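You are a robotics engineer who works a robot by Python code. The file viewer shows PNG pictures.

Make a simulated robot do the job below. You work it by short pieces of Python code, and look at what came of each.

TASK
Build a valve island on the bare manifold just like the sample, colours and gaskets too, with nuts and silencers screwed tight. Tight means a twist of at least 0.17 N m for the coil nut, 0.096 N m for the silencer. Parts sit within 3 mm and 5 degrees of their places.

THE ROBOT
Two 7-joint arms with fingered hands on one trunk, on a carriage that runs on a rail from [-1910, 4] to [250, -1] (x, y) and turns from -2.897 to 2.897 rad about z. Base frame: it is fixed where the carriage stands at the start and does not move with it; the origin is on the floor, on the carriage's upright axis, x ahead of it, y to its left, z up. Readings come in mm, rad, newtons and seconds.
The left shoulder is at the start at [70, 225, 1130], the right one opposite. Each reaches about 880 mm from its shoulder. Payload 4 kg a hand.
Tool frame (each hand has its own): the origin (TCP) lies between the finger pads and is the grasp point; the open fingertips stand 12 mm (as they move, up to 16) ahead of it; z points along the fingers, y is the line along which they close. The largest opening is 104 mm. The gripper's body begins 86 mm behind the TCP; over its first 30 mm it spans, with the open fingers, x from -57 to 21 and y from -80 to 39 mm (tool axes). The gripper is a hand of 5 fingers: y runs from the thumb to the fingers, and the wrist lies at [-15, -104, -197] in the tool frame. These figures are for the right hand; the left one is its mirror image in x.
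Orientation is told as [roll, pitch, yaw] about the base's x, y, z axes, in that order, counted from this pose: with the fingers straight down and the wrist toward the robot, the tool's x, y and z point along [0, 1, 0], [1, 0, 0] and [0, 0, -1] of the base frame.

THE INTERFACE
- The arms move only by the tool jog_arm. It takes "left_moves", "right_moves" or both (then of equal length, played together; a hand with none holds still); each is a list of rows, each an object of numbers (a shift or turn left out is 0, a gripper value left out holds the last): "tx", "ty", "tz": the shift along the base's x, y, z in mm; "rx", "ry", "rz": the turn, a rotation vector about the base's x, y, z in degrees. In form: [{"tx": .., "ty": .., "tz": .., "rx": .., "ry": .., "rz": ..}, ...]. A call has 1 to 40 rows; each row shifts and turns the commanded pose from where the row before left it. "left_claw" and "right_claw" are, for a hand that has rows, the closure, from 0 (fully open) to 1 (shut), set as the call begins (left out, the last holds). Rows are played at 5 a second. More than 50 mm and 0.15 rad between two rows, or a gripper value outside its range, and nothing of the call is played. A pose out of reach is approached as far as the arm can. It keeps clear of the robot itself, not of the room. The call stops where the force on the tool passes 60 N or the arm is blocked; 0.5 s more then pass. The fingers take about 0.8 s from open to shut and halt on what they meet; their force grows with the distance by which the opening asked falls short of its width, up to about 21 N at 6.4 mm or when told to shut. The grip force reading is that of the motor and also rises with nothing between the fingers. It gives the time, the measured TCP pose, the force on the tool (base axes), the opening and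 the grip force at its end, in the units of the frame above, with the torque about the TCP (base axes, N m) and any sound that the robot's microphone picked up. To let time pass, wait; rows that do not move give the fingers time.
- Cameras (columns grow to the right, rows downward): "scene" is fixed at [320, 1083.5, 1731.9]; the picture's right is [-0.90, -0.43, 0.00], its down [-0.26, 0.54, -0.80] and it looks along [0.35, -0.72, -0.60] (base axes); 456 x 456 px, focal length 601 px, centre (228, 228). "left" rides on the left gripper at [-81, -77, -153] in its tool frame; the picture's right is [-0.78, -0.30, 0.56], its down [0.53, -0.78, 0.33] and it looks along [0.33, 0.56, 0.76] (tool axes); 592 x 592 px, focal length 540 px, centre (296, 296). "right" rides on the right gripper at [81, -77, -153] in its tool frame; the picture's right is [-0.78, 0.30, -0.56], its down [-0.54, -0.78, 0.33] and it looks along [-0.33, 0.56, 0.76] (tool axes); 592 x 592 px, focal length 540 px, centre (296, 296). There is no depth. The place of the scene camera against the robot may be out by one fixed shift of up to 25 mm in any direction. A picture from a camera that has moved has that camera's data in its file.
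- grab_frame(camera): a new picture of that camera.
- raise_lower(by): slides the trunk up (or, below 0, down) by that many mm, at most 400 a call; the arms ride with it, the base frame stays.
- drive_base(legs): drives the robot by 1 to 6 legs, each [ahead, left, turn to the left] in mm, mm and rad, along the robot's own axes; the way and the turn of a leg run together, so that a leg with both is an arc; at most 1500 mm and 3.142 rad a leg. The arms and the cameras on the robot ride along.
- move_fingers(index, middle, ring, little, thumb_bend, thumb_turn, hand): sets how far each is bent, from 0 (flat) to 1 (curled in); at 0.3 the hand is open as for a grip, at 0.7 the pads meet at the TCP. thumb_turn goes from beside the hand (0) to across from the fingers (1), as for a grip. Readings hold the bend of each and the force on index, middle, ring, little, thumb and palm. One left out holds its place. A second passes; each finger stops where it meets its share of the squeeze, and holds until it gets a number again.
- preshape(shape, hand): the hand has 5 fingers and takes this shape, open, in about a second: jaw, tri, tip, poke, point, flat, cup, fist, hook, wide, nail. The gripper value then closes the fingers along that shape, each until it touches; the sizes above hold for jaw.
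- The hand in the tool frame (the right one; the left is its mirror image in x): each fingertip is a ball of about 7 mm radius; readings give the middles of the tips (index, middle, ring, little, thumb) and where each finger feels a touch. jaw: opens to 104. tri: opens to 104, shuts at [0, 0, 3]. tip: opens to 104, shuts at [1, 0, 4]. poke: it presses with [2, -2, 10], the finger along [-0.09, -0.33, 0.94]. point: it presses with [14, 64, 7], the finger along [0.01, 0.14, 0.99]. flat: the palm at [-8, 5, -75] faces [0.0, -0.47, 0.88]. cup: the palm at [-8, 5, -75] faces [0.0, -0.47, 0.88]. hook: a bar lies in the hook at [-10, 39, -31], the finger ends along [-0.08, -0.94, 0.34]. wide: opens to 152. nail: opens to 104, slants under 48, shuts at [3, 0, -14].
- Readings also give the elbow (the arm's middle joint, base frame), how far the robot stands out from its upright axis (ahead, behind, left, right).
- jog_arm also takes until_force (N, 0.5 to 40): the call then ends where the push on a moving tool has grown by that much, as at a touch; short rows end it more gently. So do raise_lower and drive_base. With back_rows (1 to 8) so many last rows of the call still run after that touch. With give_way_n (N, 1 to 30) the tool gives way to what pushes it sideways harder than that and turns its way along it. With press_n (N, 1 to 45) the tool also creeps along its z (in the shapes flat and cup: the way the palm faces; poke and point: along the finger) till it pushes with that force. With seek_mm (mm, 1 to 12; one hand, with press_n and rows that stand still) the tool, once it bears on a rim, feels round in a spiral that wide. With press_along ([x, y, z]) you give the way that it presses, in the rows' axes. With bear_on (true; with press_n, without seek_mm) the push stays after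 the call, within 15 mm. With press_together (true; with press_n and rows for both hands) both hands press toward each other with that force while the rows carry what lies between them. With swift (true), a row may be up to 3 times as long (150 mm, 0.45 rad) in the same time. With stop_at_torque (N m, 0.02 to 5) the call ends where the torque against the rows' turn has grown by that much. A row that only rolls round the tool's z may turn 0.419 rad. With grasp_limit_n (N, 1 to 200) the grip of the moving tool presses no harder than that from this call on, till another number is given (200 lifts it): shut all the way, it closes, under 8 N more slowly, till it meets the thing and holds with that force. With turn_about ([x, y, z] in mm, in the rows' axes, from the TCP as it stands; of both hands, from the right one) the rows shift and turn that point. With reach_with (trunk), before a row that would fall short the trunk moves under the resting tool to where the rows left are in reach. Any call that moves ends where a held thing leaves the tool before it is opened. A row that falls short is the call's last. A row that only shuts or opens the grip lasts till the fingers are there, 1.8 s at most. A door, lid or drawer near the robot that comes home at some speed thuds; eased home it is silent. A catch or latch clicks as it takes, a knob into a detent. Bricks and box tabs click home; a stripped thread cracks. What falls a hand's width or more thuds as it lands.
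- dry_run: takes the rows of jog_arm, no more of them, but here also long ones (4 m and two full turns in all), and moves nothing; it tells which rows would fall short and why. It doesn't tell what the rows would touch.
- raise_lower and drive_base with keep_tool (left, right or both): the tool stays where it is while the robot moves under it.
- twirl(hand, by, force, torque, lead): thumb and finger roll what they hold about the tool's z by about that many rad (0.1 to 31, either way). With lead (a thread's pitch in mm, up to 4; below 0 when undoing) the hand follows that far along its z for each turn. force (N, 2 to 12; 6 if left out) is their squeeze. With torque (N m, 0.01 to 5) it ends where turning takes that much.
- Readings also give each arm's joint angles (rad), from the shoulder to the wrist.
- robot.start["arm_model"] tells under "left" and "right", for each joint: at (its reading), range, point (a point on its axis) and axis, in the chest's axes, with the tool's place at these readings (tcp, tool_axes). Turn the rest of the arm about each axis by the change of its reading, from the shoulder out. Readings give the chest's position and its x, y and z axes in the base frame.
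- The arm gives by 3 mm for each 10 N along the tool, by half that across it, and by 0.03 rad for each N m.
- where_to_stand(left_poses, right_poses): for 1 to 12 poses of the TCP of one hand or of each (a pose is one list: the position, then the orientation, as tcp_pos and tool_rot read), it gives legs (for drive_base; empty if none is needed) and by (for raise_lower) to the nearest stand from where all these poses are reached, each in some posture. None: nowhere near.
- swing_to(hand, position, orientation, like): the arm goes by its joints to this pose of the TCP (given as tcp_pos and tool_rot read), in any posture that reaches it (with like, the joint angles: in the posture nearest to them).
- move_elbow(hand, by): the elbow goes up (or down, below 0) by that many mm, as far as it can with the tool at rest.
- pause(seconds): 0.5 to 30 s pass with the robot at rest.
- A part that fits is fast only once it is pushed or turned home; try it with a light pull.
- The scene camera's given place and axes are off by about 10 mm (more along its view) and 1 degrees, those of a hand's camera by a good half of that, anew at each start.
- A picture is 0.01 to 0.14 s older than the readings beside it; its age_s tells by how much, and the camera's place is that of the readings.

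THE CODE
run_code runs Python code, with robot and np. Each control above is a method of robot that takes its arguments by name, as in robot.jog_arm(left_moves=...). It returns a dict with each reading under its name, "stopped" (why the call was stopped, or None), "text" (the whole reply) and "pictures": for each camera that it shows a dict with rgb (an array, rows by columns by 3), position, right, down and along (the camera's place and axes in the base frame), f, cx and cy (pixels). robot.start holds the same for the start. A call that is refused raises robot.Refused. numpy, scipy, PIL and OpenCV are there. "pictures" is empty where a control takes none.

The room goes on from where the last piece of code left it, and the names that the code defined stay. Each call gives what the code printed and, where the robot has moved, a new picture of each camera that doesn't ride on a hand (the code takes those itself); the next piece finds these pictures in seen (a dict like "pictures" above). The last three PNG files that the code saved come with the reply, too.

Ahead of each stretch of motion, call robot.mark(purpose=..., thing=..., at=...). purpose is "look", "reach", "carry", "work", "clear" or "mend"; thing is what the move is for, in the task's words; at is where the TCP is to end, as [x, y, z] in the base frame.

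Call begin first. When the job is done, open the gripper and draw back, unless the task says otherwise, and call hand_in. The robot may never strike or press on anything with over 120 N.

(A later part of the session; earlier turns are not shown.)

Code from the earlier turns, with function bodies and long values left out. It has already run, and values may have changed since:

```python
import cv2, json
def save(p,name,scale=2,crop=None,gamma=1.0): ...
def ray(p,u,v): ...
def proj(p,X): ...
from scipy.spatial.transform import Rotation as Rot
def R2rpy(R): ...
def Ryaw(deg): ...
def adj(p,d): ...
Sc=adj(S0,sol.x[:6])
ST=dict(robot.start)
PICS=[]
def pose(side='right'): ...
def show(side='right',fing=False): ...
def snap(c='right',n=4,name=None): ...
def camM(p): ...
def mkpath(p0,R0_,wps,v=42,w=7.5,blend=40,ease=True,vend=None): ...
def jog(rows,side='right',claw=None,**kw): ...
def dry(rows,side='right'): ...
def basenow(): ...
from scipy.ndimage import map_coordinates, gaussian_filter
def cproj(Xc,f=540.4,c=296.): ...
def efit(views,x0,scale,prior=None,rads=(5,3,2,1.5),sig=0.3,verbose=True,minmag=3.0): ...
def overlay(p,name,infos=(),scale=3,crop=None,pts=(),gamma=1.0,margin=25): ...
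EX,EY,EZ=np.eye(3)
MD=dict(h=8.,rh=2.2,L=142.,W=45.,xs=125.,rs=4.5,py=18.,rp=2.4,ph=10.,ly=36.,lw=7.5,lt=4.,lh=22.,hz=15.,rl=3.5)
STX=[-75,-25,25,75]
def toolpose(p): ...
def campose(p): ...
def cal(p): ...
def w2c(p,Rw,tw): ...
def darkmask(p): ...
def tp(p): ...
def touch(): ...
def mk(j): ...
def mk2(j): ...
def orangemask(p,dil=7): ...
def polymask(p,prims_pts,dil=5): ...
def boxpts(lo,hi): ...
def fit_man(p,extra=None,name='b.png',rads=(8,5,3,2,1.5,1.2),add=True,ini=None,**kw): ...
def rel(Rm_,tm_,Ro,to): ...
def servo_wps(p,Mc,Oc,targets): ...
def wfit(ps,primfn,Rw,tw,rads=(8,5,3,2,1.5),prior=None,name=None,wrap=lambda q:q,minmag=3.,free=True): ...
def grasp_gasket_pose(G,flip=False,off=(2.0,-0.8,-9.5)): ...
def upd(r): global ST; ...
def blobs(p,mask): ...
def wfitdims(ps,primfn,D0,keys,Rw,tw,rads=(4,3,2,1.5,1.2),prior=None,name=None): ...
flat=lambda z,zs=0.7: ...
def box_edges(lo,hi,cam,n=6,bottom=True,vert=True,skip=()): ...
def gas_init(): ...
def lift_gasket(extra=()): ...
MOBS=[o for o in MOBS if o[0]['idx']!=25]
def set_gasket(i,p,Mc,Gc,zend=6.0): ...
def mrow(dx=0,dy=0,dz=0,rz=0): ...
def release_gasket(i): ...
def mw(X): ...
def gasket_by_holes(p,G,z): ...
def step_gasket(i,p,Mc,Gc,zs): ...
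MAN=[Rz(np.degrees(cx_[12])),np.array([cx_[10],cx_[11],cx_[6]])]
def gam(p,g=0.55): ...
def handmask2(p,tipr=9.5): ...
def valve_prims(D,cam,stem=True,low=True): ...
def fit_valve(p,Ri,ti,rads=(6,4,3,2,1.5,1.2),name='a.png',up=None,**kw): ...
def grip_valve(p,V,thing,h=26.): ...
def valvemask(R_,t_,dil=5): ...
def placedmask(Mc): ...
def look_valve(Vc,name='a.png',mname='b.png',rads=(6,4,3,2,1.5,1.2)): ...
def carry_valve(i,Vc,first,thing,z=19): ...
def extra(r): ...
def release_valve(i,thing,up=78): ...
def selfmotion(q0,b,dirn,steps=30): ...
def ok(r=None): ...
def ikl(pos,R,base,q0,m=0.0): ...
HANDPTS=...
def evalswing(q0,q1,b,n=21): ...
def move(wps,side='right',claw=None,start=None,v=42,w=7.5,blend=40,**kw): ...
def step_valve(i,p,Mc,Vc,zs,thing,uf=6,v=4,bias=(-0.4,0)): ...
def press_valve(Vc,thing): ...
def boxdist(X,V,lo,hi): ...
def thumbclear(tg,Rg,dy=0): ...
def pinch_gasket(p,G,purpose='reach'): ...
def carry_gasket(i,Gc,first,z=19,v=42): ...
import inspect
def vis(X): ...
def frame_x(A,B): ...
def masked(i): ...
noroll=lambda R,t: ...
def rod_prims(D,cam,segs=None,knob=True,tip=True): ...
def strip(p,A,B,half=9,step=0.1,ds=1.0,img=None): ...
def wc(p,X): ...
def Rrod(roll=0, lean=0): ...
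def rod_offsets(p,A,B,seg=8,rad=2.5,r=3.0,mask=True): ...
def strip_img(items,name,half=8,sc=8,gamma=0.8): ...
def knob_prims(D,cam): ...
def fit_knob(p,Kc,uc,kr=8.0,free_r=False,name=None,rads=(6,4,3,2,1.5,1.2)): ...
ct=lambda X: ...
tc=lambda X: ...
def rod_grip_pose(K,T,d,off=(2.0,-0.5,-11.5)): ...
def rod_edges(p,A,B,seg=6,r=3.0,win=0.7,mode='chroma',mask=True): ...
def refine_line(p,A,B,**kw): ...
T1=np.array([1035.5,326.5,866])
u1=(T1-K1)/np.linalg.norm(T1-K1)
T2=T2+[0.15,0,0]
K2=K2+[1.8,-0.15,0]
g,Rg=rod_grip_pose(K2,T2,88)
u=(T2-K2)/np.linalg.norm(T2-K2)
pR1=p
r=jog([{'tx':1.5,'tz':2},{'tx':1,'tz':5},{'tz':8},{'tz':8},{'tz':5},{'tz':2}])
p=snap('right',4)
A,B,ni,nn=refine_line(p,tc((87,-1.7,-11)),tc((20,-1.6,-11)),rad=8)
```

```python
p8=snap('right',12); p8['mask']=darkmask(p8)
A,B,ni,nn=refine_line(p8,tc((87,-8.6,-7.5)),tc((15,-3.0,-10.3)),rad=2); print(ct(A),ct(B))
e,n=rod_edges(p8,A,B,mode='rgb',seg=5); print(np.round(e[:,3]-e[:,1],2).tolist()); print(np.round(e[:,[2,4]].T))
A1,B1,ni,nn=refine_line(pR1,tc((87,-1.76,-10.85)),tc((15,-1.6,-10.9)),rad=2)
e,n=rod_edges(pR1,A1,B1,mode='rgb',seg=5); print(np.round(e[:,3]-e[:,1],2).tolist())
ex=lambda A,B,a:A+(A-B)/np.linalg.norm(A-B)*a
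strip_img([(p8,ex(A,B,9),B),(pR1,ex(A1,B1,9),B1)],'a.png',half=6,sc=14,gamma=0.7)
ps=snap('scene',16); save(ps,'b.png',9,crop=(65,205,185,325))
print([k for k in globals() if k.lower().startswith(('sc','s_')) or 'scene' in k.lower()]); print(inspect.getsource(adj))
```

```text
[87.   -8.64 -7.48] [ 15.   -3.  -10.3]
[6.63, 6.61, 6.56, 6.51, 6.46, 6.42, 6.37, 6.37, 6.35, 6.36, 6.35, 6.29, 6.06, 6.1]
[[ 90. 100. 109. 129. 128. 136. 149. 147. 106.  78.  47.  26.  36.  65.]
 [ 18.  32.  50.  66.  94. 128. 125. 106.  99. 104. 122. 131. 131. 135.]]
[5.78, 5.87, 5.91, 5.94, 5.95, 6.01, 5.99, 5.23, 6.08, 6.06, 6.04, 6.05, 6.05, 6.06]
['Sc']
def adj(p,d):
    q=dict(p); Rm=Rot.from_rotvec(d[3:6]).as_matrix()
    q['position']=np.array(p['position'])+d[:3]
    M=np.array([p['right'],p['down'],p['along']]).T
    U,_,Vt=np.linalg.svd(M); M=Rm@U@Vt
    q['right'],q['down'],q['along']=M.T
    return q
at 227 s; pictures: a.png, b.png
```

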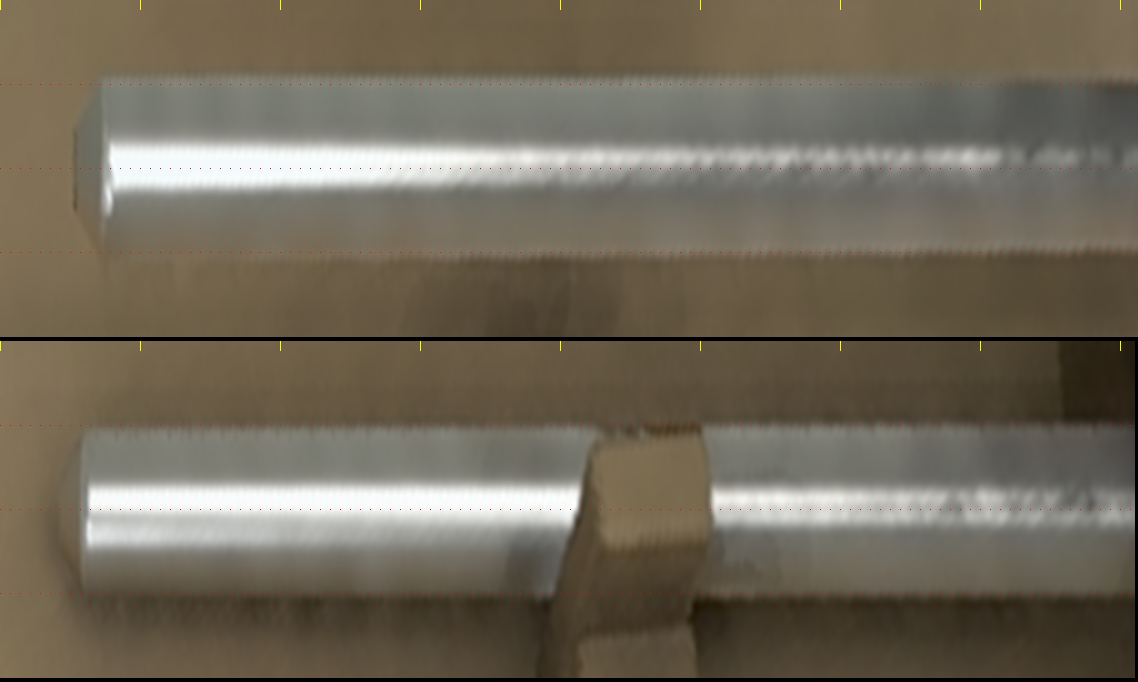

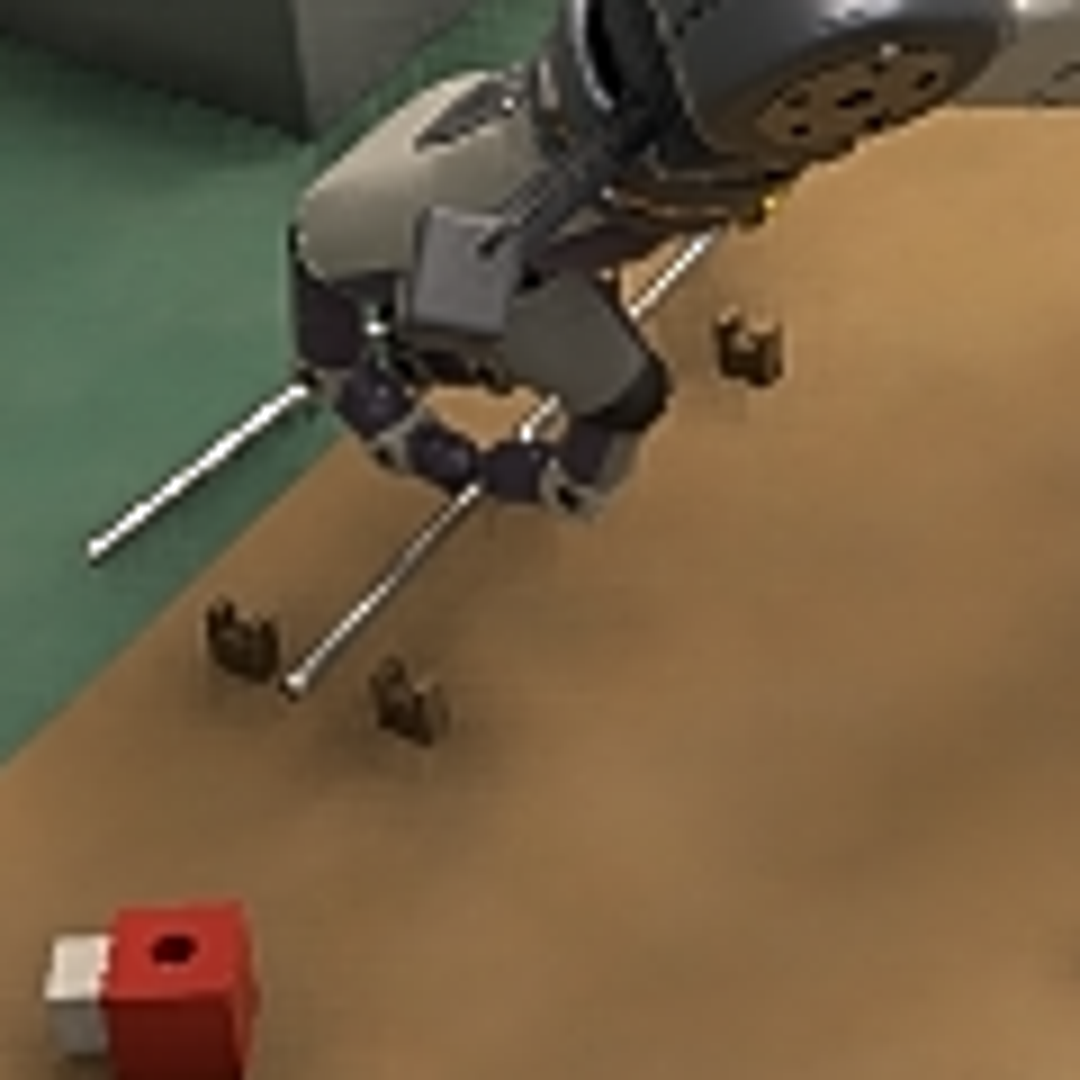

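```python
print(type(Sc), {k:(np.round(v,3) if k!='rgb' else None) for k,v in Sc.items() if k in('position','right','down','along','f','cx')} if isinstance(Sc,dict) else Sc)
def scene_ridge(ps,a,b_,step=1.5,half=3.0,chan=2):
    a=np.array(a,float);b_=np.array(b_,float);L=np.linalg.norm(b_-a);t=(b_-a)/L;n=np.array([t[1],-t[0]]);out=[]
    w=np.arange(-half,half+.01,0.1); im=ps['rgb'][...,chan]
    for s in np.arange(0,L,step):
        pr=np.mean([map_coordinates(im,((a+(s+o)*t+w[:,None]*n)-0.5)[:,::-1].T,order=1) for o in(-.5,0,.5)],0)
        bg=np.linspace(pr[:4].mean(),pr[-4:].mean(),len(w)); h=np.clip(pr-bg-0.15*(pr-bg).max(),0,None); out.append(np.r_[a+s*t+n*(w*h).sum()/h.sum(),(pr-bg).max()])
    return np.array(out)
o0=np.array([65,205]); P1=scene_ridge(ps,o0+np.array([305,673])/9,o0+np.array([465,505])/9); P2=scene_ridge(ps,o0+np.array([645,305])/9,o0+np.array([700,248])/9)
PP=np.vstack([P1,P2]); c=PP[:,:2].mean(0); U,S_,Vt=np.linalg.svd(PP[:,:2]-c); print(np.round((PP[:,:2]-c)@Vt[1],2),np.round(PP[:,2]))
def plane_n(q,a,b_): d1=ray(q,*a)[1]; d2=ray(q,*b_)[1]; n=np.cross(d1,d2); return n/np.linalg.norm(n)
Rc_,pc=campose(p8); nh=Rc_@np.cross(A,B); nh/=np.linalg.norm(nh); Rt,tt=toolpose(p8)
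for q in ([Sc] if isinstance(Sc,dict) else [])+[ps]:
    ns=plane_n(q,c-30*Vt[0],c+30*Vt[0]); d=np.cross(nh,ns); d/=np.linalg.norm(d); d*=np.sign(d[1]); print('world',d,'tool',Rt.T@d,np.degrees(np.arcsin(Rt.T@d)),'angle between planes',np.degrees(np.arccos(abs(nh@ns))))
    G=tt+Rt@[3.5,-2,-11.3]; print(' grip off scene plane',ns@(G-np.array(q['position'])))
    P3=scene_ridge(ps,o0+np.array([105,542])/9,o0+np.array([295,398])/9); c3=P3[:,:2].mean(0); V3=np.linalg.svd(P3[:,:2]-c3)[2]; n3=plane_n(q,c3-10*V3[0],c3+10*V3[0])
    print(' rod1 check',np.degrees(np.arcsin(n3@u1)),n3@(T1-40*u1-np.array(q['position'])))
```

```text
<class 'dict'> {'position': array([ 299.31, 1097.45, 1725.14]), 'right': array([-0.9 , -0.43,  0.02]), 'down': array([-0.27,  0.53, -0.8 ]), 'along': array([ 0.34, -0.73, -0.59]), 'f': np.float64(601.2), 'cx': np.float64(228.0)}
[ 0.1  -0.07 -0.1  -0.11 -0.08 -0.04  0.01  0.1   0.18  0.24  0.22  0.08
 -0.11 -0.17 -0.14 -0.09 -0.03 -0.02 -0.05  0.05  0.02  0.03 -0.   -0.  ] [ 76.  77.  62.  75.  86. 104. 115. 102.  77.  53.  25.  22.  38.  43.
  35.  23.  26.  84.  59.  77.  87.  94. 102. 118.]
world [-0.06  1.    0.03] tool [ 0.99 -0.13 -0.09] [80.8  -7.68 -5.04] angle between planes 12.522210805594032
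 grip off scene plane -7.543132470886414
 rod1 check -0.4752291106405947 -7.2291410998501915
world [-0.07  1.    0.05] tool [ 0.98 -0.14 -0.11] [79.54 -8.26 -6.37] angle between planes 13.393389725995421
 grip off scene plane 22.67270976668678
 rod1 check 0.07131012426859738 23.063529428418025
at 227 s; pictures: none, as the robot has not moved
```

```python
def rod_frame(d):
    d=np.array(d,float)/np.linalg.norm(d); y=np.cross([0,0,1.],d); y/=np.linalg.norm(y); return np.stack([d,y,np.cross(d,y)],1)
def rod_tool_pose(tip_t,d_t,tip_m,roll=8,M=None,d_m=None):
    """tool pose (world) that puts the rod's tip at tip_m (manifold frame), rod along -X"""
    Rm_,tm_=MAN if M is None else M
    Rr=Rot.from_euler('x',-roll,degrees=True).as_matrix()@Ryaw(90)
    if d_m is not None: Rr=Rot.align_vectors([np.array(d_m,float)],[[-1.,0,0]])[0].as_matrix()@Rr
    R=Rm_@Rr@rod_frame(d_t).T; return Rm_@np.array(tip_m,float)+tm_-R@np.array(tip_t),R
RODd=np.array([0.984,-0.143,-0.111]); RODd/=np.linalg.norm(RODd); RODg=np.array([3.5,-2,-11.3]); RODt=RODg+88.2*RODd
def path_poses(p0,R0_,rows):
    out=[];P_=np.array(p0,float);R=R0_
    for r in rows:
        P_=P_+[r.get('tx',0),r.get('ty',0),r.get('tz',0)]; R=Rot.from_rotvec(np.radians([r.get('rx',0),r.get('ry',0),r.get('rz',0)])).as_matrix()@R; out.append((P_,R))
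    return out
def bdist(X,lo,hi): return np.linalg.norm(np.maximum(np.maximum(np.array(lo)-X,X-np.array(hi)),0),axis=-1)
def clear_report(rows,pts_t,start=None):
    q=np.array(ST['right_joint angles']); b=basenow()
    for P_,R in path_poses(*(start or pose()),rows):
        q,e,el=ikl(P_,R,b,q); X=np.array(pts_t)@R.T+P_; H=HANDPTS[3:]@R.T+P_; wr=P_+R@[-15,-104,-197]; arm=el+np.linspace(0,1,10)[:,None]*(wr-el)
        dm=lambda X:min(bdist((X-MAN[1])@MAN[0],(-80,-5,0),(80,5,75)).min(),bdist((X-MAN[1])@MAN[0],(-104,-45,-30),(104,45,34)).min())
        ds=lambda X:bdist(X,(1083,-165,860),(1250,165,1065)).min()
        print(np.round(P_),np.round(q,2),e,np.round(el),'held: sample %.0f man %.0f zmin %.0f | hand: sample %.0f man %.0f | arm: man %.0f'%(ds(X),dm(X),X[:,2].min(),ds(H),dm(H),dm(arm)))
pt,Rt=rod_tool_pose(RODt,RODd,(112,-36,15)); print(pt,np.degrees(R2rpy(Rt)))
p0,R0c=pose(); sl=lambda f:Rot.from_rotvec(Rot.from_matrix(Rt@R0c.T).as_rotvec()*f).as_matrix()@R0c
wps=[(p0+[0,-10,35],None),((935,0,975),sl(0.45)),((985,-235,980),sl(0.85)),(pt+[0,0,50],Rt),(pt,None)]
rows=mkpath(p0,R0c,wps,v=32,w=5,blend=45); print(len(rows),dry(rows)['text'].split('\n')[0])
clear_report(rows,[RODt-s*RODd for s in np.linspace(0,232,24)])
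```

```text
[1058.45 -338.14  895.17] [-7.45  7.   61.74]
26 every row is in reach
[936. 293. 899.] [ 0.9   0.26 -0.45  1.24 -0.08 -1.75  1.01] 0.0 [698.  30. 984.] held: sample 139 man 342 zmin 903 | hand: sample 129 man 418 | arm: man 218
[936. 285. 921.] [ 0.91  0.28 -0.44  1.29 -0.06 -1.8   0.98] 0.0 [704.  26. 989.] held: sample 138 man 335 zmin 925 | hand: sample 124 man 415 | arm: man 214
[936. 261. 934.] [ 0.88  0.34 -0.41  1.39 -0.02 -1.84  0.92] 0.0 [711.   6. 984.] held: sample 133 man 315 zmin 938 | hand: sample 112 man 393 | arm: man 192
[936. 230. 939.] [ 0.82  0.41 -0.38  1.51  0.04 -1.85  0.86] 0.0 [715. -24. 976.] held: sample 125 man 290 zmin 944 | hand: sample 102 man 362 | arm: man 163
[936. 199. 944.] [ 0.77  0.48 -0.33  1.61  0.1  -1.87  0.79] 0.0 [719. -53. 970.] held: sample 118 man 265 zmin 950 | hand: sample 98 man 333 | arm: man 136
[936. 168. 948.] [ 0.71  0.55 -0.27  1.7   0.17 -1.87  0.73] 0.0 [721. -82. 967.] held: sample 110 man 241 zmin 955 | hand: sample 95 man 305 | arm: man 113
[936. 137. 953.] [ 0.65  0.62 -0.21  1.78  0.24 -1.86  0.66] 0.0 [ 721. -111.  965.] held: sample 103 man 218 zmin 961 | hand: sample 93 man 279 | arm: man 96
[936. 106. 958.] [ 0.58  0.68 -0.13  1.84  0.33 -1.85  0.6 ] 0.0 [ 719. -141.  965.] held: sample 96 man 196 zmin 966 | hand: sample 90 man 256 | arm: man 87
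[935.  76. 963.] [ 0.51  0.74 -0.04  1.89  0.41 -1.84  0.53] 0.0 [ 715. -169.  967.] held: sample 88 man 174 zmin 972 | hand: sample 88 man 234 | arm: man 83
[935.  45. 968.] [ 0.43  0.8   0.07  1.93  0.49 -1.82  0.45] 0.0 [ 709. -196.  969.] held: sample 82 man 154 zmin 977 | hand: sample 86 man 215 | arm: man 81
[935.  14. 973.] [ 0.34  0.84  0.19  1.96  0.58 -1.8   0.36] 0.0 [ 700. -220.  971.] held: sample 75 man 134 zmin 982 | hand: sample 85 man 199 | arm: man 82
[939. -17. 975.] [ 0.25  0.86  0.32  1.96  0.65 -1.78  0.25] 0.0 [ 691. -239.  971.] held: sample 64 man 117 zmin 985 | hand: sample 80 man 180 | arm: man 87
[945. -47. 976.] [ 0.18  0.88  0.44  1.93  0.72 -1.75  0.12] 0.0 [ 682. -255.  971.] held: sample 51 man 103 zmin 986 | hand: sample 72 man 162 | arm: man 94
[952. -78. 977.] [ 0.12  0.88  0.55  1.9   0.78 -1.74 -0.01] 0.0 [ 674. -267.  972.] held: sample 42 man 94 zmin 987 | hand: sample 64 man 147 | arm: man 97
[ 958. -108.  977.] [ 0.07  0.89  0.65  1.85  0.84 -1.73 -0.15] 0.0 [ 669. -276.  973.] held: sample 47 man 88 zmin 988 | hand: sample 57 man 135 | arm: man 101
[ 965. -139.  978.] [ 0.04  0.9   0.74  1.78  0.89 -1.73 -0.29] 0.0 [ 665. -284.  976.] held: sample 58 man 81 zmin 989 | hand: sample 50 man 128 | arm: man 108
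[ 971. -170.  979.] [ 0.01  0.92  0.82  1.71  0.94 -1.74 -0.42] 0.0 [ 663. -292.  981.] held: sample 72 man 73 zmin 989 | hand: sample 43 man 121 | arm: man 116
[ 978. -200.  979.] [-0.01  0.94  0.89  1.63  0.98 -1.75 -0.56] 0.0 [ 663. -299.  988.] held: sample 88 man 64 zmin 990 | hand: sample 47 man 117 | arm: man 125
[ 985. -230.  979.] [-0.03  0.97  0.94  1.53  1.01 -1.76 -0.7 ] 0.0 [ 665. -306.  998.] held: sample 106 man 45 zmin 990 | hand: sample 62 man 117 | arm: man 133
[1000. -256.  973.] [-0.02  1.01  0.95  1.39  1.04 -1.73 -0.83] 0.0 [ 671. -310. 1010.] held: sample 119 man 28 zmin 984 | hand: sample 78 man 115 | arm: man 141
[1017. -281.  965.] [-0.    1.07  0.93  1.23  1.06 -1.7  -0.96] 0.0 [ 679. -313. 1026.] held: sample 133 man 11 zmin 975 | hand: sample 82 man 110 | arm: man 150
[1035. -305.  956.] [ 0.04  1.13  0.87  1.05  1.09 -1.65 -1.1 ] 0.0 [ 690. -315. 1047.] held: sample 148 man 3 zmin 967 | hand: sample 90 man 108 | arm: man 161
[1052. -329.  947.] [ 0.14  1.21  0.75  0.83  1.13 -1.6  -1.25] 0.0 [ 704. -313. 1073.] held: sample 164 man 32 zmin 958 | hand: sample 105 man 113 | arm: man 172
[1058. -338.  924.] [ 0.21  1.22  0.67  0.71  1.14 -1.55 -1.34] 0.0 [ 710. -308. 1077.] held: sample 171 man 13 zmin 935 | hand: sample 112 man 109 | arm: man 169
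[1058. -338.  899.] [ 0.2   1.19  0.66  0.68  1.13 -1.52 -1.37] 0.0 [ 709. -305. 1068.] held: sample 171 man 8 zmin 910 | hand: sample 112 man 94 | arm: man 160
[1058. -338.  895.] [ 0.2   1.19  0.66  0.68  1.13 -1.51 -1.38] 0.0 [ 709. -304. 1066.] held: sample 171 man 8 zmin 906 | hand: sample 112 man 91 | arm: man 158
at 227 s; pictures: scene
```

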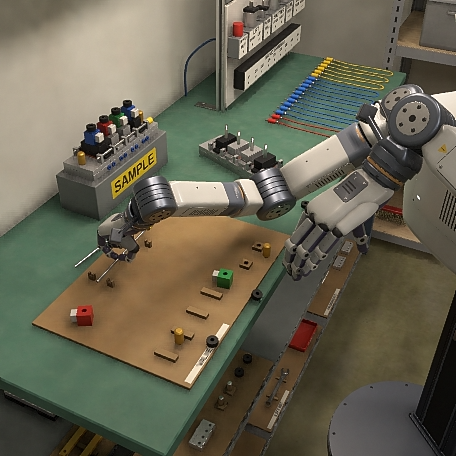

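```python
pt,Rt=rod_tool_pose(RODt,RODd,(114,-36,16))
wps=[(p0+[0,-10,45],None),((935,30,998),sl(0.42)),((985,-235,995),sl(0.85)),(pt+[0,0,85],Rt),(pt,None)]
robot.mark(purpose='carry',thing='tie rod',at=[float(v) for v in pt])
r=move(wps,v=30,w=5,blend=40); touch(); show(fing=True)
p=snap('right',8); p['mask']=darkmask(p); save(p,'r.png',2)
A,B,ni,nn=refine_line(p,tc(RODt-4*RODd),tc(RODg+14*RODd),rad=6); print(ct(A),ct(B),ni,nn,'was',RODt-4*RODd)
ps=snap('scene',16); save(ps,'b.png',10,crop=(150,70,260,180))
```

```text
t=233.7 stop=None pos=[1058.7, -337.6, 895.5] rpy=[-7.05, 6.99, 61.76] F=[-0.3, 0.3, -0.3] T=[0.04, 0.06, 0.04] w=0.9 gf=15.0
   q [0.161, 1.22, 0.602, 0.672, 1.23, -1.48, -1.365] elbow [707.1, -313.3, 1073.5] miss [-1.63  1.23 -0.67]
  touch [[3.8, 0.8, -9.6], None, None, None, [2.7, -4.2, -10.8]]
t=233.7 stop=None pos=[1058.7, -337.6, 895.5] rpy=[-7.05, 6.99, 61.76] F=[-0.3, 0.3, -0.3] T=[0.04, 0.06, 0.04] w=0.9 gf=15.0
  tips=[[4.9, 5.3, -13.4], [-9.0, -2.2, -59.5], [-24.8, -3.0, -65.1], [-37.2, -5.5, -71.2], [3.5, -9.5, -15.7]] ff=[15.0, 0.1, 0.0, 0.0, 11.2, 0.0] bend=[0.76, 1.0, 1.0, 1.0, 1.0, 1.0] q=[0.161, 1.22, 0.602, 0.672, 1.23, -1.48, -1.365] elbow=[707.1, -313.3, 1073.5]
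[ 86.59 -11.13 -21.94] [ 17.3   -3.7  -12.99] 8 8 was [ 86.31 -14.03 -20.64]
at 234 s; pictures: scene, r.png, b.png
```

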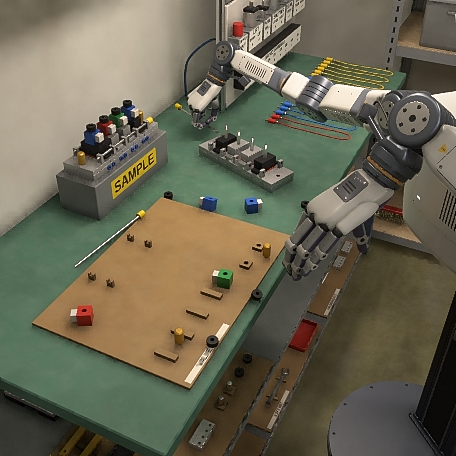

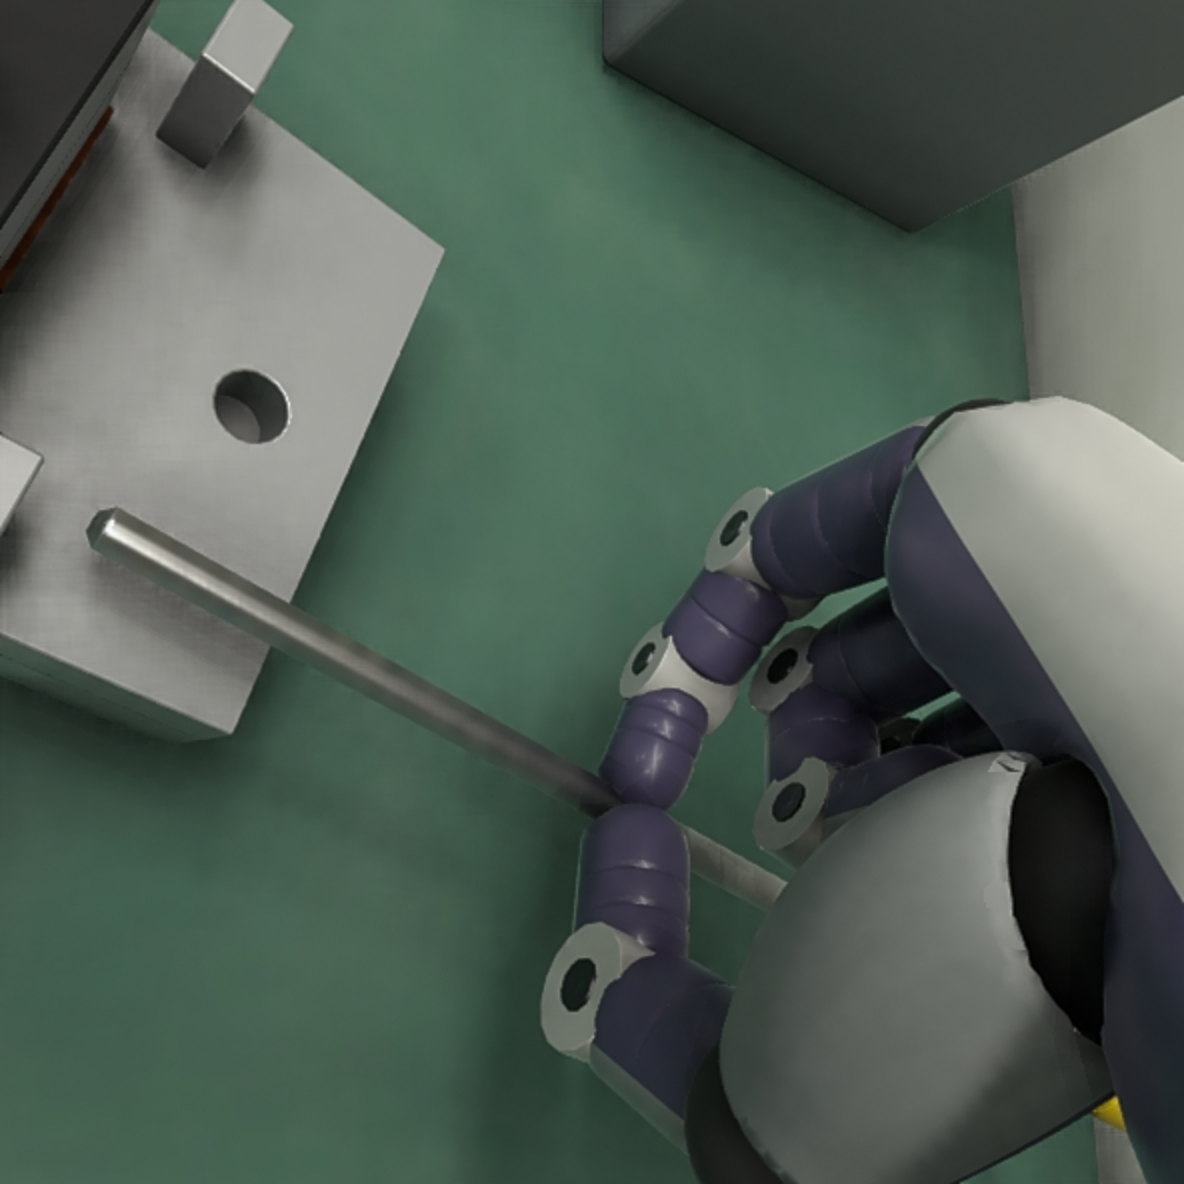

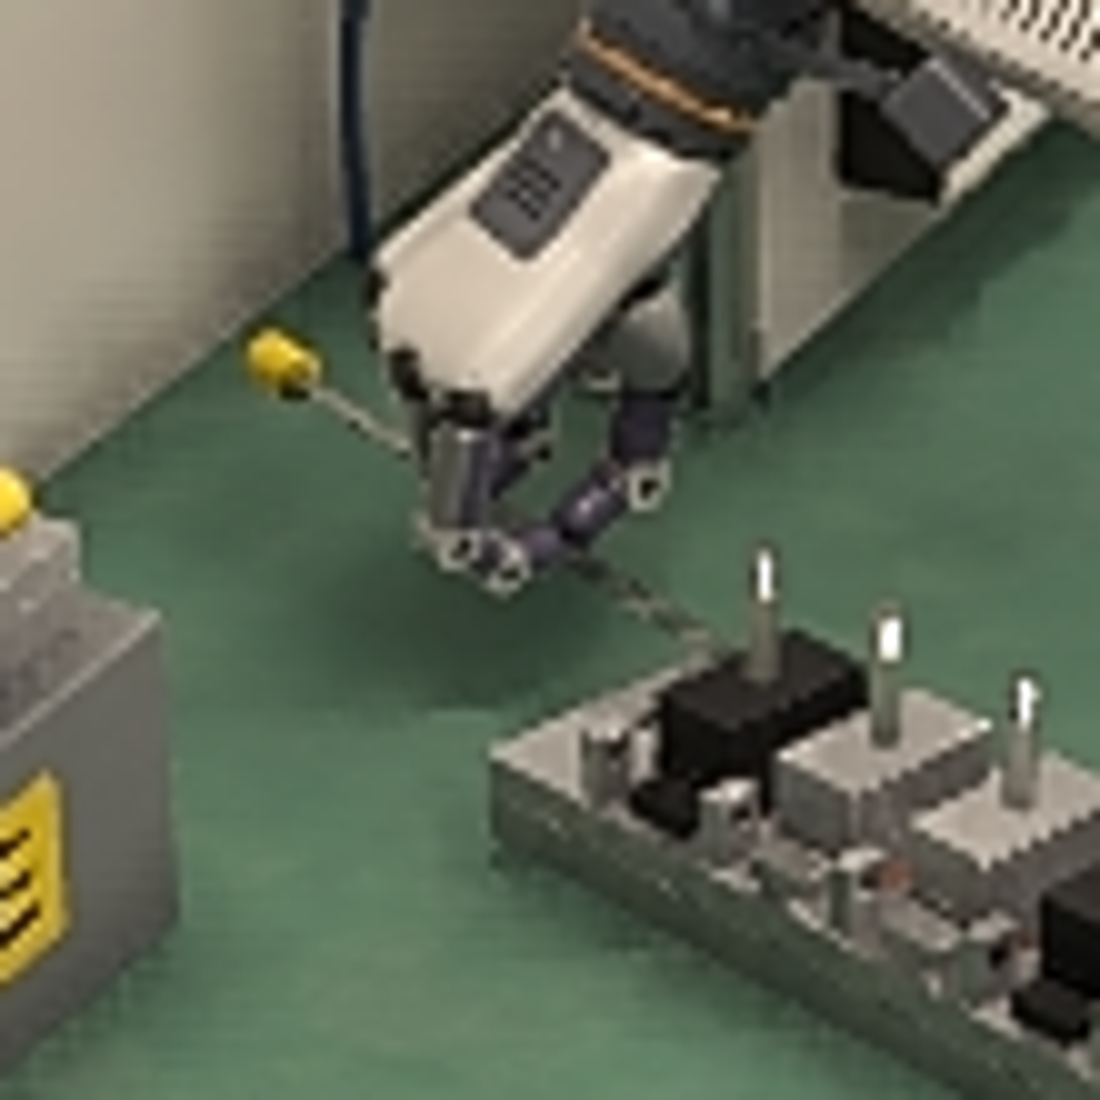

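```python
def rodmask(A,B,dil=9):
    m=np.zeros((592,592),np.uint8); a,b_=cproj(np.array([A,B])); cv2.line(m,tuple(int(v) for v in a),tuple(int(v) for v in b_),1,24+dil); return m>0
Mc=fit_man(p,orangemask(p)|placedmask(w2c(p,*MAN))|rodmask(A+(A-B)*0.06,B),name='a.png')
def island_scene_prims(cam):
    L,W=MD['L'],MD['W']; pr=[]
    pr+=[('L',(-L,W,0),(-108,W,0),8),('L',(108,W,0),(L,W,0),8),('L',(L,-30,0),(L,W,0),16),('L',(-L,-W,0),(-L,W,0),16),('L',(-L,-W,0),(-112,-W,0),6),('L',(L,W,0),(L,W,-24),5),('L',(-L,-W,0),(-L,-W,-24),5)]
    for x in(-75,-25,25,75): pr.append(('L',(x-14,W,0),(x+14,W,0),5))
    H=33.6
    for x in STX:
        pr+=[('L',(x-15,28,H),(x+15,28,H),6),('L',(x-15,-28,H),(x+15,-28,H),6),('L',(x-15,-28,H),(x-15,28,H),8),('L',(x+15,-28,H),(x+15,-12,H),3),('L',(x+15,2,H),(x+15,28,H),5)]
    return pr
def scene_cam(ps,name=None):
    Rs=camM(Sc); Ri=Rs.T@MAN[0]; ti=Rs.T@(MAN[1]-Sc['position']); q=dict(ps); q['mask']=None; pr=island_scene_prims(None)
    def fn(x): return pr,Rot.from_rotvec(x[3:]).as_matrix()@Ri,ti+x[:3]
    x,sd,info=efit([(q,fn)],np.zeros(6),[1,1,1,.005,.005,.005],prior=lambda x:np.r_[x[:2]/20,x[2]/6,x[3:]/0.006],rads=(4,3,2,1.5,1.0,1.0),sig=0.2)
    print(np.round(x[:3],1),np.degrees(x[3:]).round(2),sd[:3],np.degrees(sd[3:]))
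    if name: overlay(q,name,info[0],margin=8)
    return fn(x)[1:]
SM=scene_cam(ps,'b.png')
```

```text
view 86 n 0 / 538 med None inl None
Traceback (most recent call last):
  File "code127", line 4, in <module>
    Mc=fit_man(p,orangemask(p)|placedmask(w2c(p,*MAN))|rodmask(A+(A-B)*0.06,B),name='a.png')
  File "code33", line 18, in fit_man
    print(' manifold',desc(*c2w(p,R_,t_)),sd[:3],np.degrees(sd[3:]))
                                          ~~^^^^
TypeError: 'NoneType' object is not subscriptable
at 234 s; pictures: none, as the robot has not moved
```

```python
def boxmask(R_,t_,lo,hi,dil=5):
    g=np.stack(np.meshgrid(*[np.linspace(a,b_,5) for a,b_ in zip(lo,hi)]),-1).reshape(-1,3)@R_.T+t_
    g=g[g[:,2]>25]
    if len(g)<3: return np.zeros((592,592),bool)
    return polymask(None,np.clip(cproj(g),-3000,3600),dil)
def valvemask(R_,t_,dil=5):
    return boxmask(R_,t_,(-28,-15,0),(28,15,32),dil)|boxmask(R_,t_,(-42,-12,0),(42,12,8),dil)|boxmask(R_,t_,(-4.5,-4.5,30),(4.5,4.5,73),dil)
Mc=fit_man(p,orangemask(p)|placedmask(w2c(p,*MAN))|rodmask(A+(A-B)*0.06,B),name='a.png')
def island_scene_prims(cam):
    L,W=MD['L'],MD['W']; pr=[]
    pr+=[('L',(-L,W,0),(-108,W,0),8),('L',(108,W,0),(L,W,0),8),('L',(L,-30,0),(L,W,0),16),('L',(-L,-W,0),(-L,W,0),16),('L',(-L,-W,0),(-112,-W,0),6),('L',(L,W,0),(L,W,-24),5),('L',(-L,-W,0),(-L,-W,-24),5)]
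    for x in(-75,-25,25,75): pr.append(('L',(x-14,W,0),(x+14,W,0),5))
    H=33.6
    for x in STX:
        pr+=[('L',(x-15,28,H),(x+15,28,H),6),('L',(x-15,-28,H),(x+15,-28,H),6),('L',(x-15,-28,H),(x-15,28,H),8),('L',(x+15,-28,H),(x+15,-12,H),3),('L',(x+15,2,H),(x+15,28,H),5)]
    return pr
def scene_cam(ps,name=None):
    Rs=camM(Sc); Ri=Rs.T@MAN[0]; ti=Rs.T@(MAN[1]-Sc['position']); q=dict(ps); q['mask']=None; pr=island_scene_prims(None)
    def fn(x): return pr,Rot.from_rotvec(x[3:]).as_matrix()@Ri,ti+x[:3]
    x,sd,info=efit([(q,fn)],np.zeros(6),[1,1,1,.005,.005,.005],prior=lambda x:np.r_[x[:2]/20,x[2]/6,x[3:]/0.006],rads=(4,3,2,1.5,1.0,1.0),sig=0.2)
    print(np.round(x[:3],1),np.degrees(x[3:]).round(2),sd[:3],np.degrees(sd[3:]))
    if name: overlay(q,name,info[0],margin=8)
    return fn(x)[1:]
SM=scene_cam(ps,'b.png')
```

```text
view 86 n 61 / 538 med 0.115 inl 0.84
 manifold pos=[877.75, -233.63, 891.2] yaw=-20.19 up=[0.12, 0.41] [0.03 0.09 0.22] [0.08 0.07 0.03]
  view 87 n 192 / 196 med 0.111 inl 0.97
[ 9.  -1.4  4.5] [ 0.53  0.52 -0.04] [0.14 0.31 2.39] [0.13 0.13 0.08]
at 234 s; pictures: a.png, b.png
```

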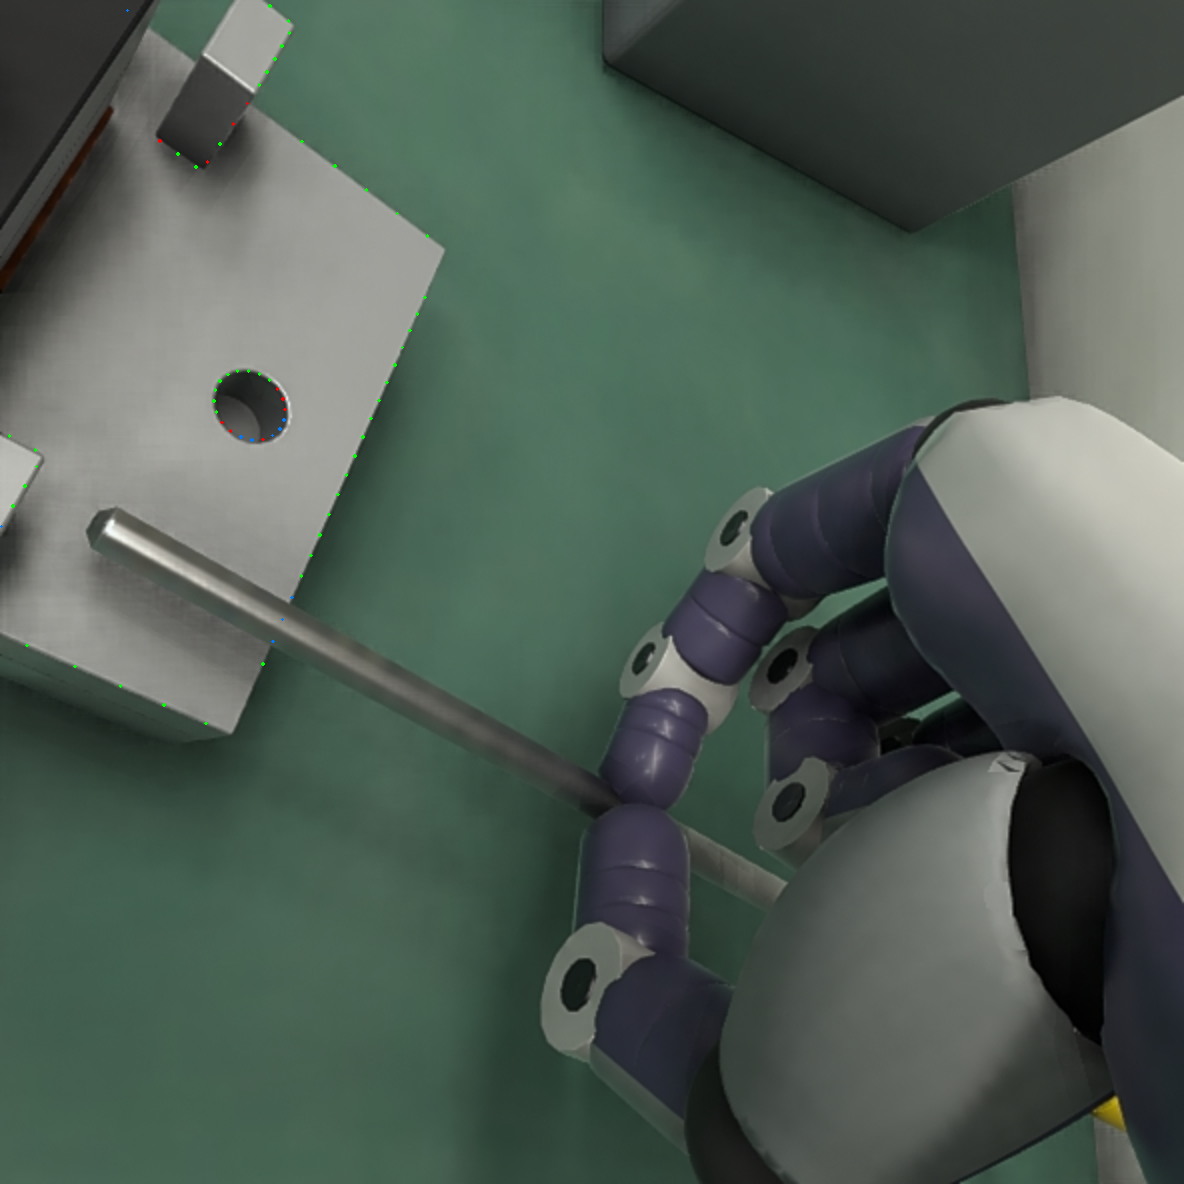

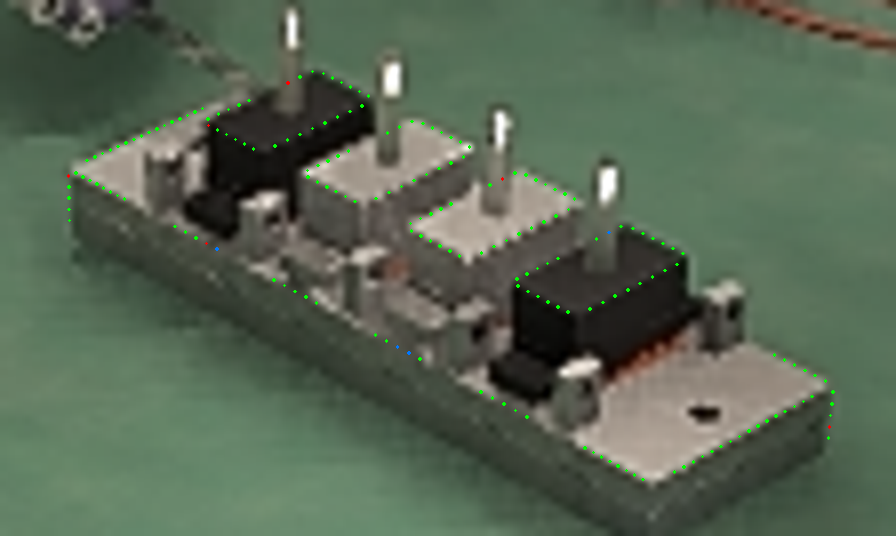

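```python
def sproj(X): return cproj(np.array(X,float)@SM[0].T+SM[1],601.2,228.)
def scene_rod(ps,A_m,B_m,xs,half=3.0):
    """points on the rod's middle in the scene picture, by the colour contrast to the green top"""
    a=ps['rgb']; ch=(a[...,0]-a[...,1])/(a[...,0]+a[...,1]+20)*200; out=[]; w=np.arange(-half,half+.01,0.1)
    d=(B_m-A_m)/(B_m[0]-A_m[0])
    for x in xs:
        X=A_m+d*(x-A_m[0]); c=sproj(X); t=sproj(X+d)-c; t/=np.linalg.norm(t); n=np.array([t[1],-t[0]])
        pr=np.mean([map_coordinates(ch,((c+o*t+w[:,None]*n)-0.5)[:,::-1].T,order=1) for o in(-1,-.5,0,.5,1)],0)
        bg=np.linspace(pr[:3].mean(),pr[-3:].mean(),len(w)); h=np.clip(pr-bg-0.1*(pr-bg).max(),0,None); out.append(np.r_[c+n*(w*h).sum()/h.sum(),(pr-bg).max()])
    return np.array(out)
def hand_line(Mc,A,B):
    Am=Mc[0].T@(A-Mc[1]);Bm=Mc[0].T@(B-Mc[1]); cm=-Mc[0].T@Mc[1]; n=np.cross(Am-cm,Bm-cm); return Am,Bm,cm,n/np.linalg.norm(n)
def scene_hit(uv,cm,n):
    o=-SM[0].T@SM[1]; d=SM[0].T@np.array([(uv[0]-228)/601.2,(uv[1]-228)/601.2,1]); return o+d*((cm-o)@n)/(d@n)
def knob_blob(ps,c,R=6):
    a=ps['rgb']; y=np.clip(((a[...,0]-a[...,2])/(a[...,0]+a[...,2]+10)-0.25)/0.4,0,1); yy,xx=np.mgrid[:456,:456]+0.5; m=((xx-c[0])**2+(yy-c[1])**2<R*R)*y
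    return np.array([(xx*m).sum(),(yy*m).sum()])/m.sum(),m.sum()
Am,Bm,cm,n=hand_line(Mc,A,B); print(Am,Bm,cm,n)
S1=scene_rod(ps,Am,Bm,list(range(135,181,5))+list(range(285,321,5)))
H=np.array([scene_hit(s,cm,n) for s in S1]); print(np.round(np.c_[H,S1[:,2]],1))
kb,ar=knob_blob(ps,(150+28.3,70+36.3)); print(kb,ar,scene_hit(kb,cm,n))
print('grip in manifold',Mc[0].T@(tc((3.5,-2,-10.8))-Mc[1]))
A2,B2,ni,nn=refine_line(p,A,B,rad=1.5); e,_=rod_edges(p,A2,B2,mode='rgb',seg=5); print(np.round(e[:,3]-e[:,1],2).tolist())
overlay(ps,'b.png',pts=list(S1[:,:2])+[kb],crop=(168,96,228,146),scale=18)
```

```text
[116.48 -32.1   16.86] [186.69 -34.58  15.52] [ 98.77 -74.71 148.55] [-0.04 -0.95 -0.31]
[[136.2 -31.6  12.8   8.5]
 [140.9 -32.1  13.7   9.3]
 [145.6 -32.5  14.5  10.8]
 [150.6 -32.7  14.3  13.3]
 [155.8 -32.7  13.8  14.5]
 [160.8 -32.9  13.5  15. ]
 [165.7 -33.1  13.8  13.2]
 [170.5 -33.6  14.5  11.8]
 [175.3 -33.9  14.9  10.4]
 [180.1 -34.2  15.3   8.6]
 [282.6 -40.   20.    4. ]
 [287.5 -40.3  20.1   4.4]
 [292.3 -40.6  20.5   3.4]
 [297.2 -40.9  20.6   2.6]
 [302.2 -41.1  20.6   2.5]
 [307.  -41.4  20.9   1.4]
 [311.9 -41.6  21.1   0.9]
 [316.6 -42.   21.7   0.5]]
[177.97 106.16] 27.33936 [335.84 -43.69  24.31]
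grip in manifold [200.74 -34.91  14.82]
[5.66, 5.69, 5.7, 5.71, 5.94, 5.62, 5.72, 5.75, 5.75, 5.76, 5.75, 5.65, 5.5, 5.87]
at 234 s; pictures: b.png
```

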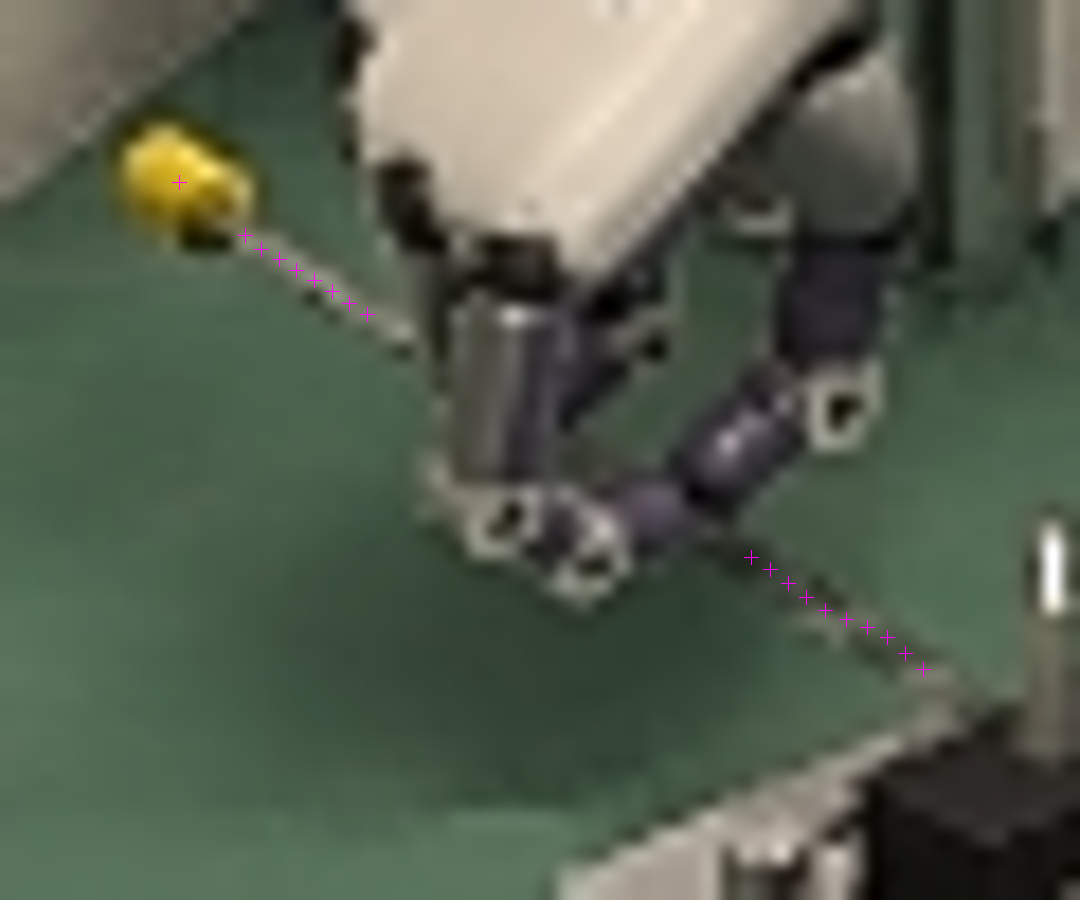

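```python
for idx in (61,71,67,74):
    q=PICS[idx]; M_=[m for m in MOBS if m[0] is q][-1]; R_,t_=M_[1],M_[2]; cam=-R_.T@t_; res_=[]
    for x in(-50,0,50,100):
        for y in(-36,36):
            sx=np.sign(cam[0]-x)
            if abs(cam[0]-x)<45: continue
            c=np.array([x+sx*MD['lt'],y,15.]); uv=cproj(R_@c+t_)
            if (uv<10).any() or (uv>582).any() or q['mask'][int(uv[1]),int(uv[0])]: continue
            qq=gam(q); qq['mask']=None
            try:
                x_,sd,inf=efit([(qq,lambda v:([('C',c+[0,v[0],v[1]],EY,EZ,v[2],24)],R_,t_))],[0,0,3.5],[1,1,1],rads=(2,1.5,1.2),verbose=False,minmag=2)
                g=(np.abs(inf[0]['e'])<0.5)&inf[0]['ok']
                if g.mean()>0.7: print(idx,x,y,np.round(x_+[y,15,0],2),round(g.mean(),2))
            except Exception as e: pass
def measure_rod(line_t,mname=None,name='r.png',xs=None,front=True,knobX=None):
    """line_t: (tip,dir) guess in the tool frame. returns p,Mc,(point,dir) in manifold frame"""
    p=snap('right',6); p['mask']=darkmask(p); ps=snap('scene',12); tip,d=line_t
    A,B,ni,nn=refine_line(p,tc(tip-4*d),tc(tip-74*d),rad=5); A,B,ni,nn=refine_line(p,A,B,rad=1.2)
    Mc=fit_man(p,orangemask(p)|placedmask(w2c(p,*MAN))|rodmask(A+(A-B)*0.06,B),name=mname)
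    if name: save(p,name,2)
    return (p,ps,Mc,A,B)+solve_rod(p,ps,Mc,A,B)
def solve_rod(p,ps,Mc,A,B):
    Am,Bm,cm,n=hand_line(Mc,A,B); G=Mc[0].T@(tc((3.5,-2,-11))-Mc[1]); P0,P1=Am,Bm
    Kp=Am+(Bm-Am)/np.linalg.norm(Bm-Am)*219; kb,ar=knob_blob(ps,sproj(Kp),9); kb,ar=knob_blob(ps,kb,5.5); K=scene_hit(kb,cm,n); P0,P1=G,K
    for it in range(2):
        xs=[x for x in np.arange(G[0]-62,G[0]-22,4) if x>135]+[x for x in np.arange(G[0]+84,K[0]-24,4)]
        if not xs: break
        S1=scene_rod(ps,P0,P1,xs); H=np.array([scene_hit(s,cm,n) for s in S1]); Hh=np.vstack([H,K,K,K]); cy=np.polyfit(Hh[:,0],Hh[:,1],1); cz=np.polyfit(Hh[:,0],Hh[:,2],1)
        P0,P1=[np.array([x,np.polyval(cy,x),np.polyval(cz,x)]) for x in(G[0],K[0])]
    if xs: print(' scene res',np.round(Hh[:,2]-np.polyval(cz,Hh[:,0]),1).tolist())
    print(' grip by touch',np.round(G,1),'by scene',np.round(P0,1),'knob',np.round(K,1))
    Gz=0.65*P0[2]+0.35*G[2]; P0=np.array([G[0],0,Gz]); P0[1]=cm[1]-(n[0]*(P0[0]-cm[0])+n[2]*(P0[2]-cm[2]))/n[1]
    P1=P1+[0,0,(Gz-0.65*0-np.array(P0)[2])*0]; d=(P0-P1)/np.linalg.norm(P0-P1)
    return P0,d
def tip_along(p,Mc,P0,d,name='a.png',guess=88):
    A=Mc[0]@(P0+d*(guess+10))+Mc[1];B=Mc[0]@(P0+d*(guess-60))+Mc[1]; strip_img([(p,A,B)],name,half=10,sc=14,gamma=0.8)
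G,d=solve_rod(p,ps,Mc,A,B); print(G,d,G+88*d); tip_along(p,Mc,G,d)
```

```text
61 100 -36 [-36.27  14.79   3.51] 0.92
61 100 36 [36.07 15.01  3.64] 0.79
71 50 -36 [-36.02  15.07   3.62] 0.83
67 0 36 [36.2  14.35  3.65] 0.71
67 50 -36 [-36.03  14.94   3.59] 0.75
67 100 36 [36.11 14.94  3.47] 1.0
74 100 -36 [-35.73  14.64   3.9 ] 0.75
 scene res [0.2, 0.5, 0.8, 0.5, 0.0, -0.3, -0.6, -0.5, -0.2, 0.0, -0.6, -0.6, -0.3, -0.3, -0.3, -0.3, -0.2, 0.7, 0.7, 0.7]
 grip by touch [200.7 -34.9  15. ] by scene [200.7 -35.3  16. ] knob [335.8 -43.7  24.3]
[200.72 -35.22  15.68] [-1.    0.06 -0.06] [113.03 -29.88  10.56]
at 234 s; pictures: a.png
```

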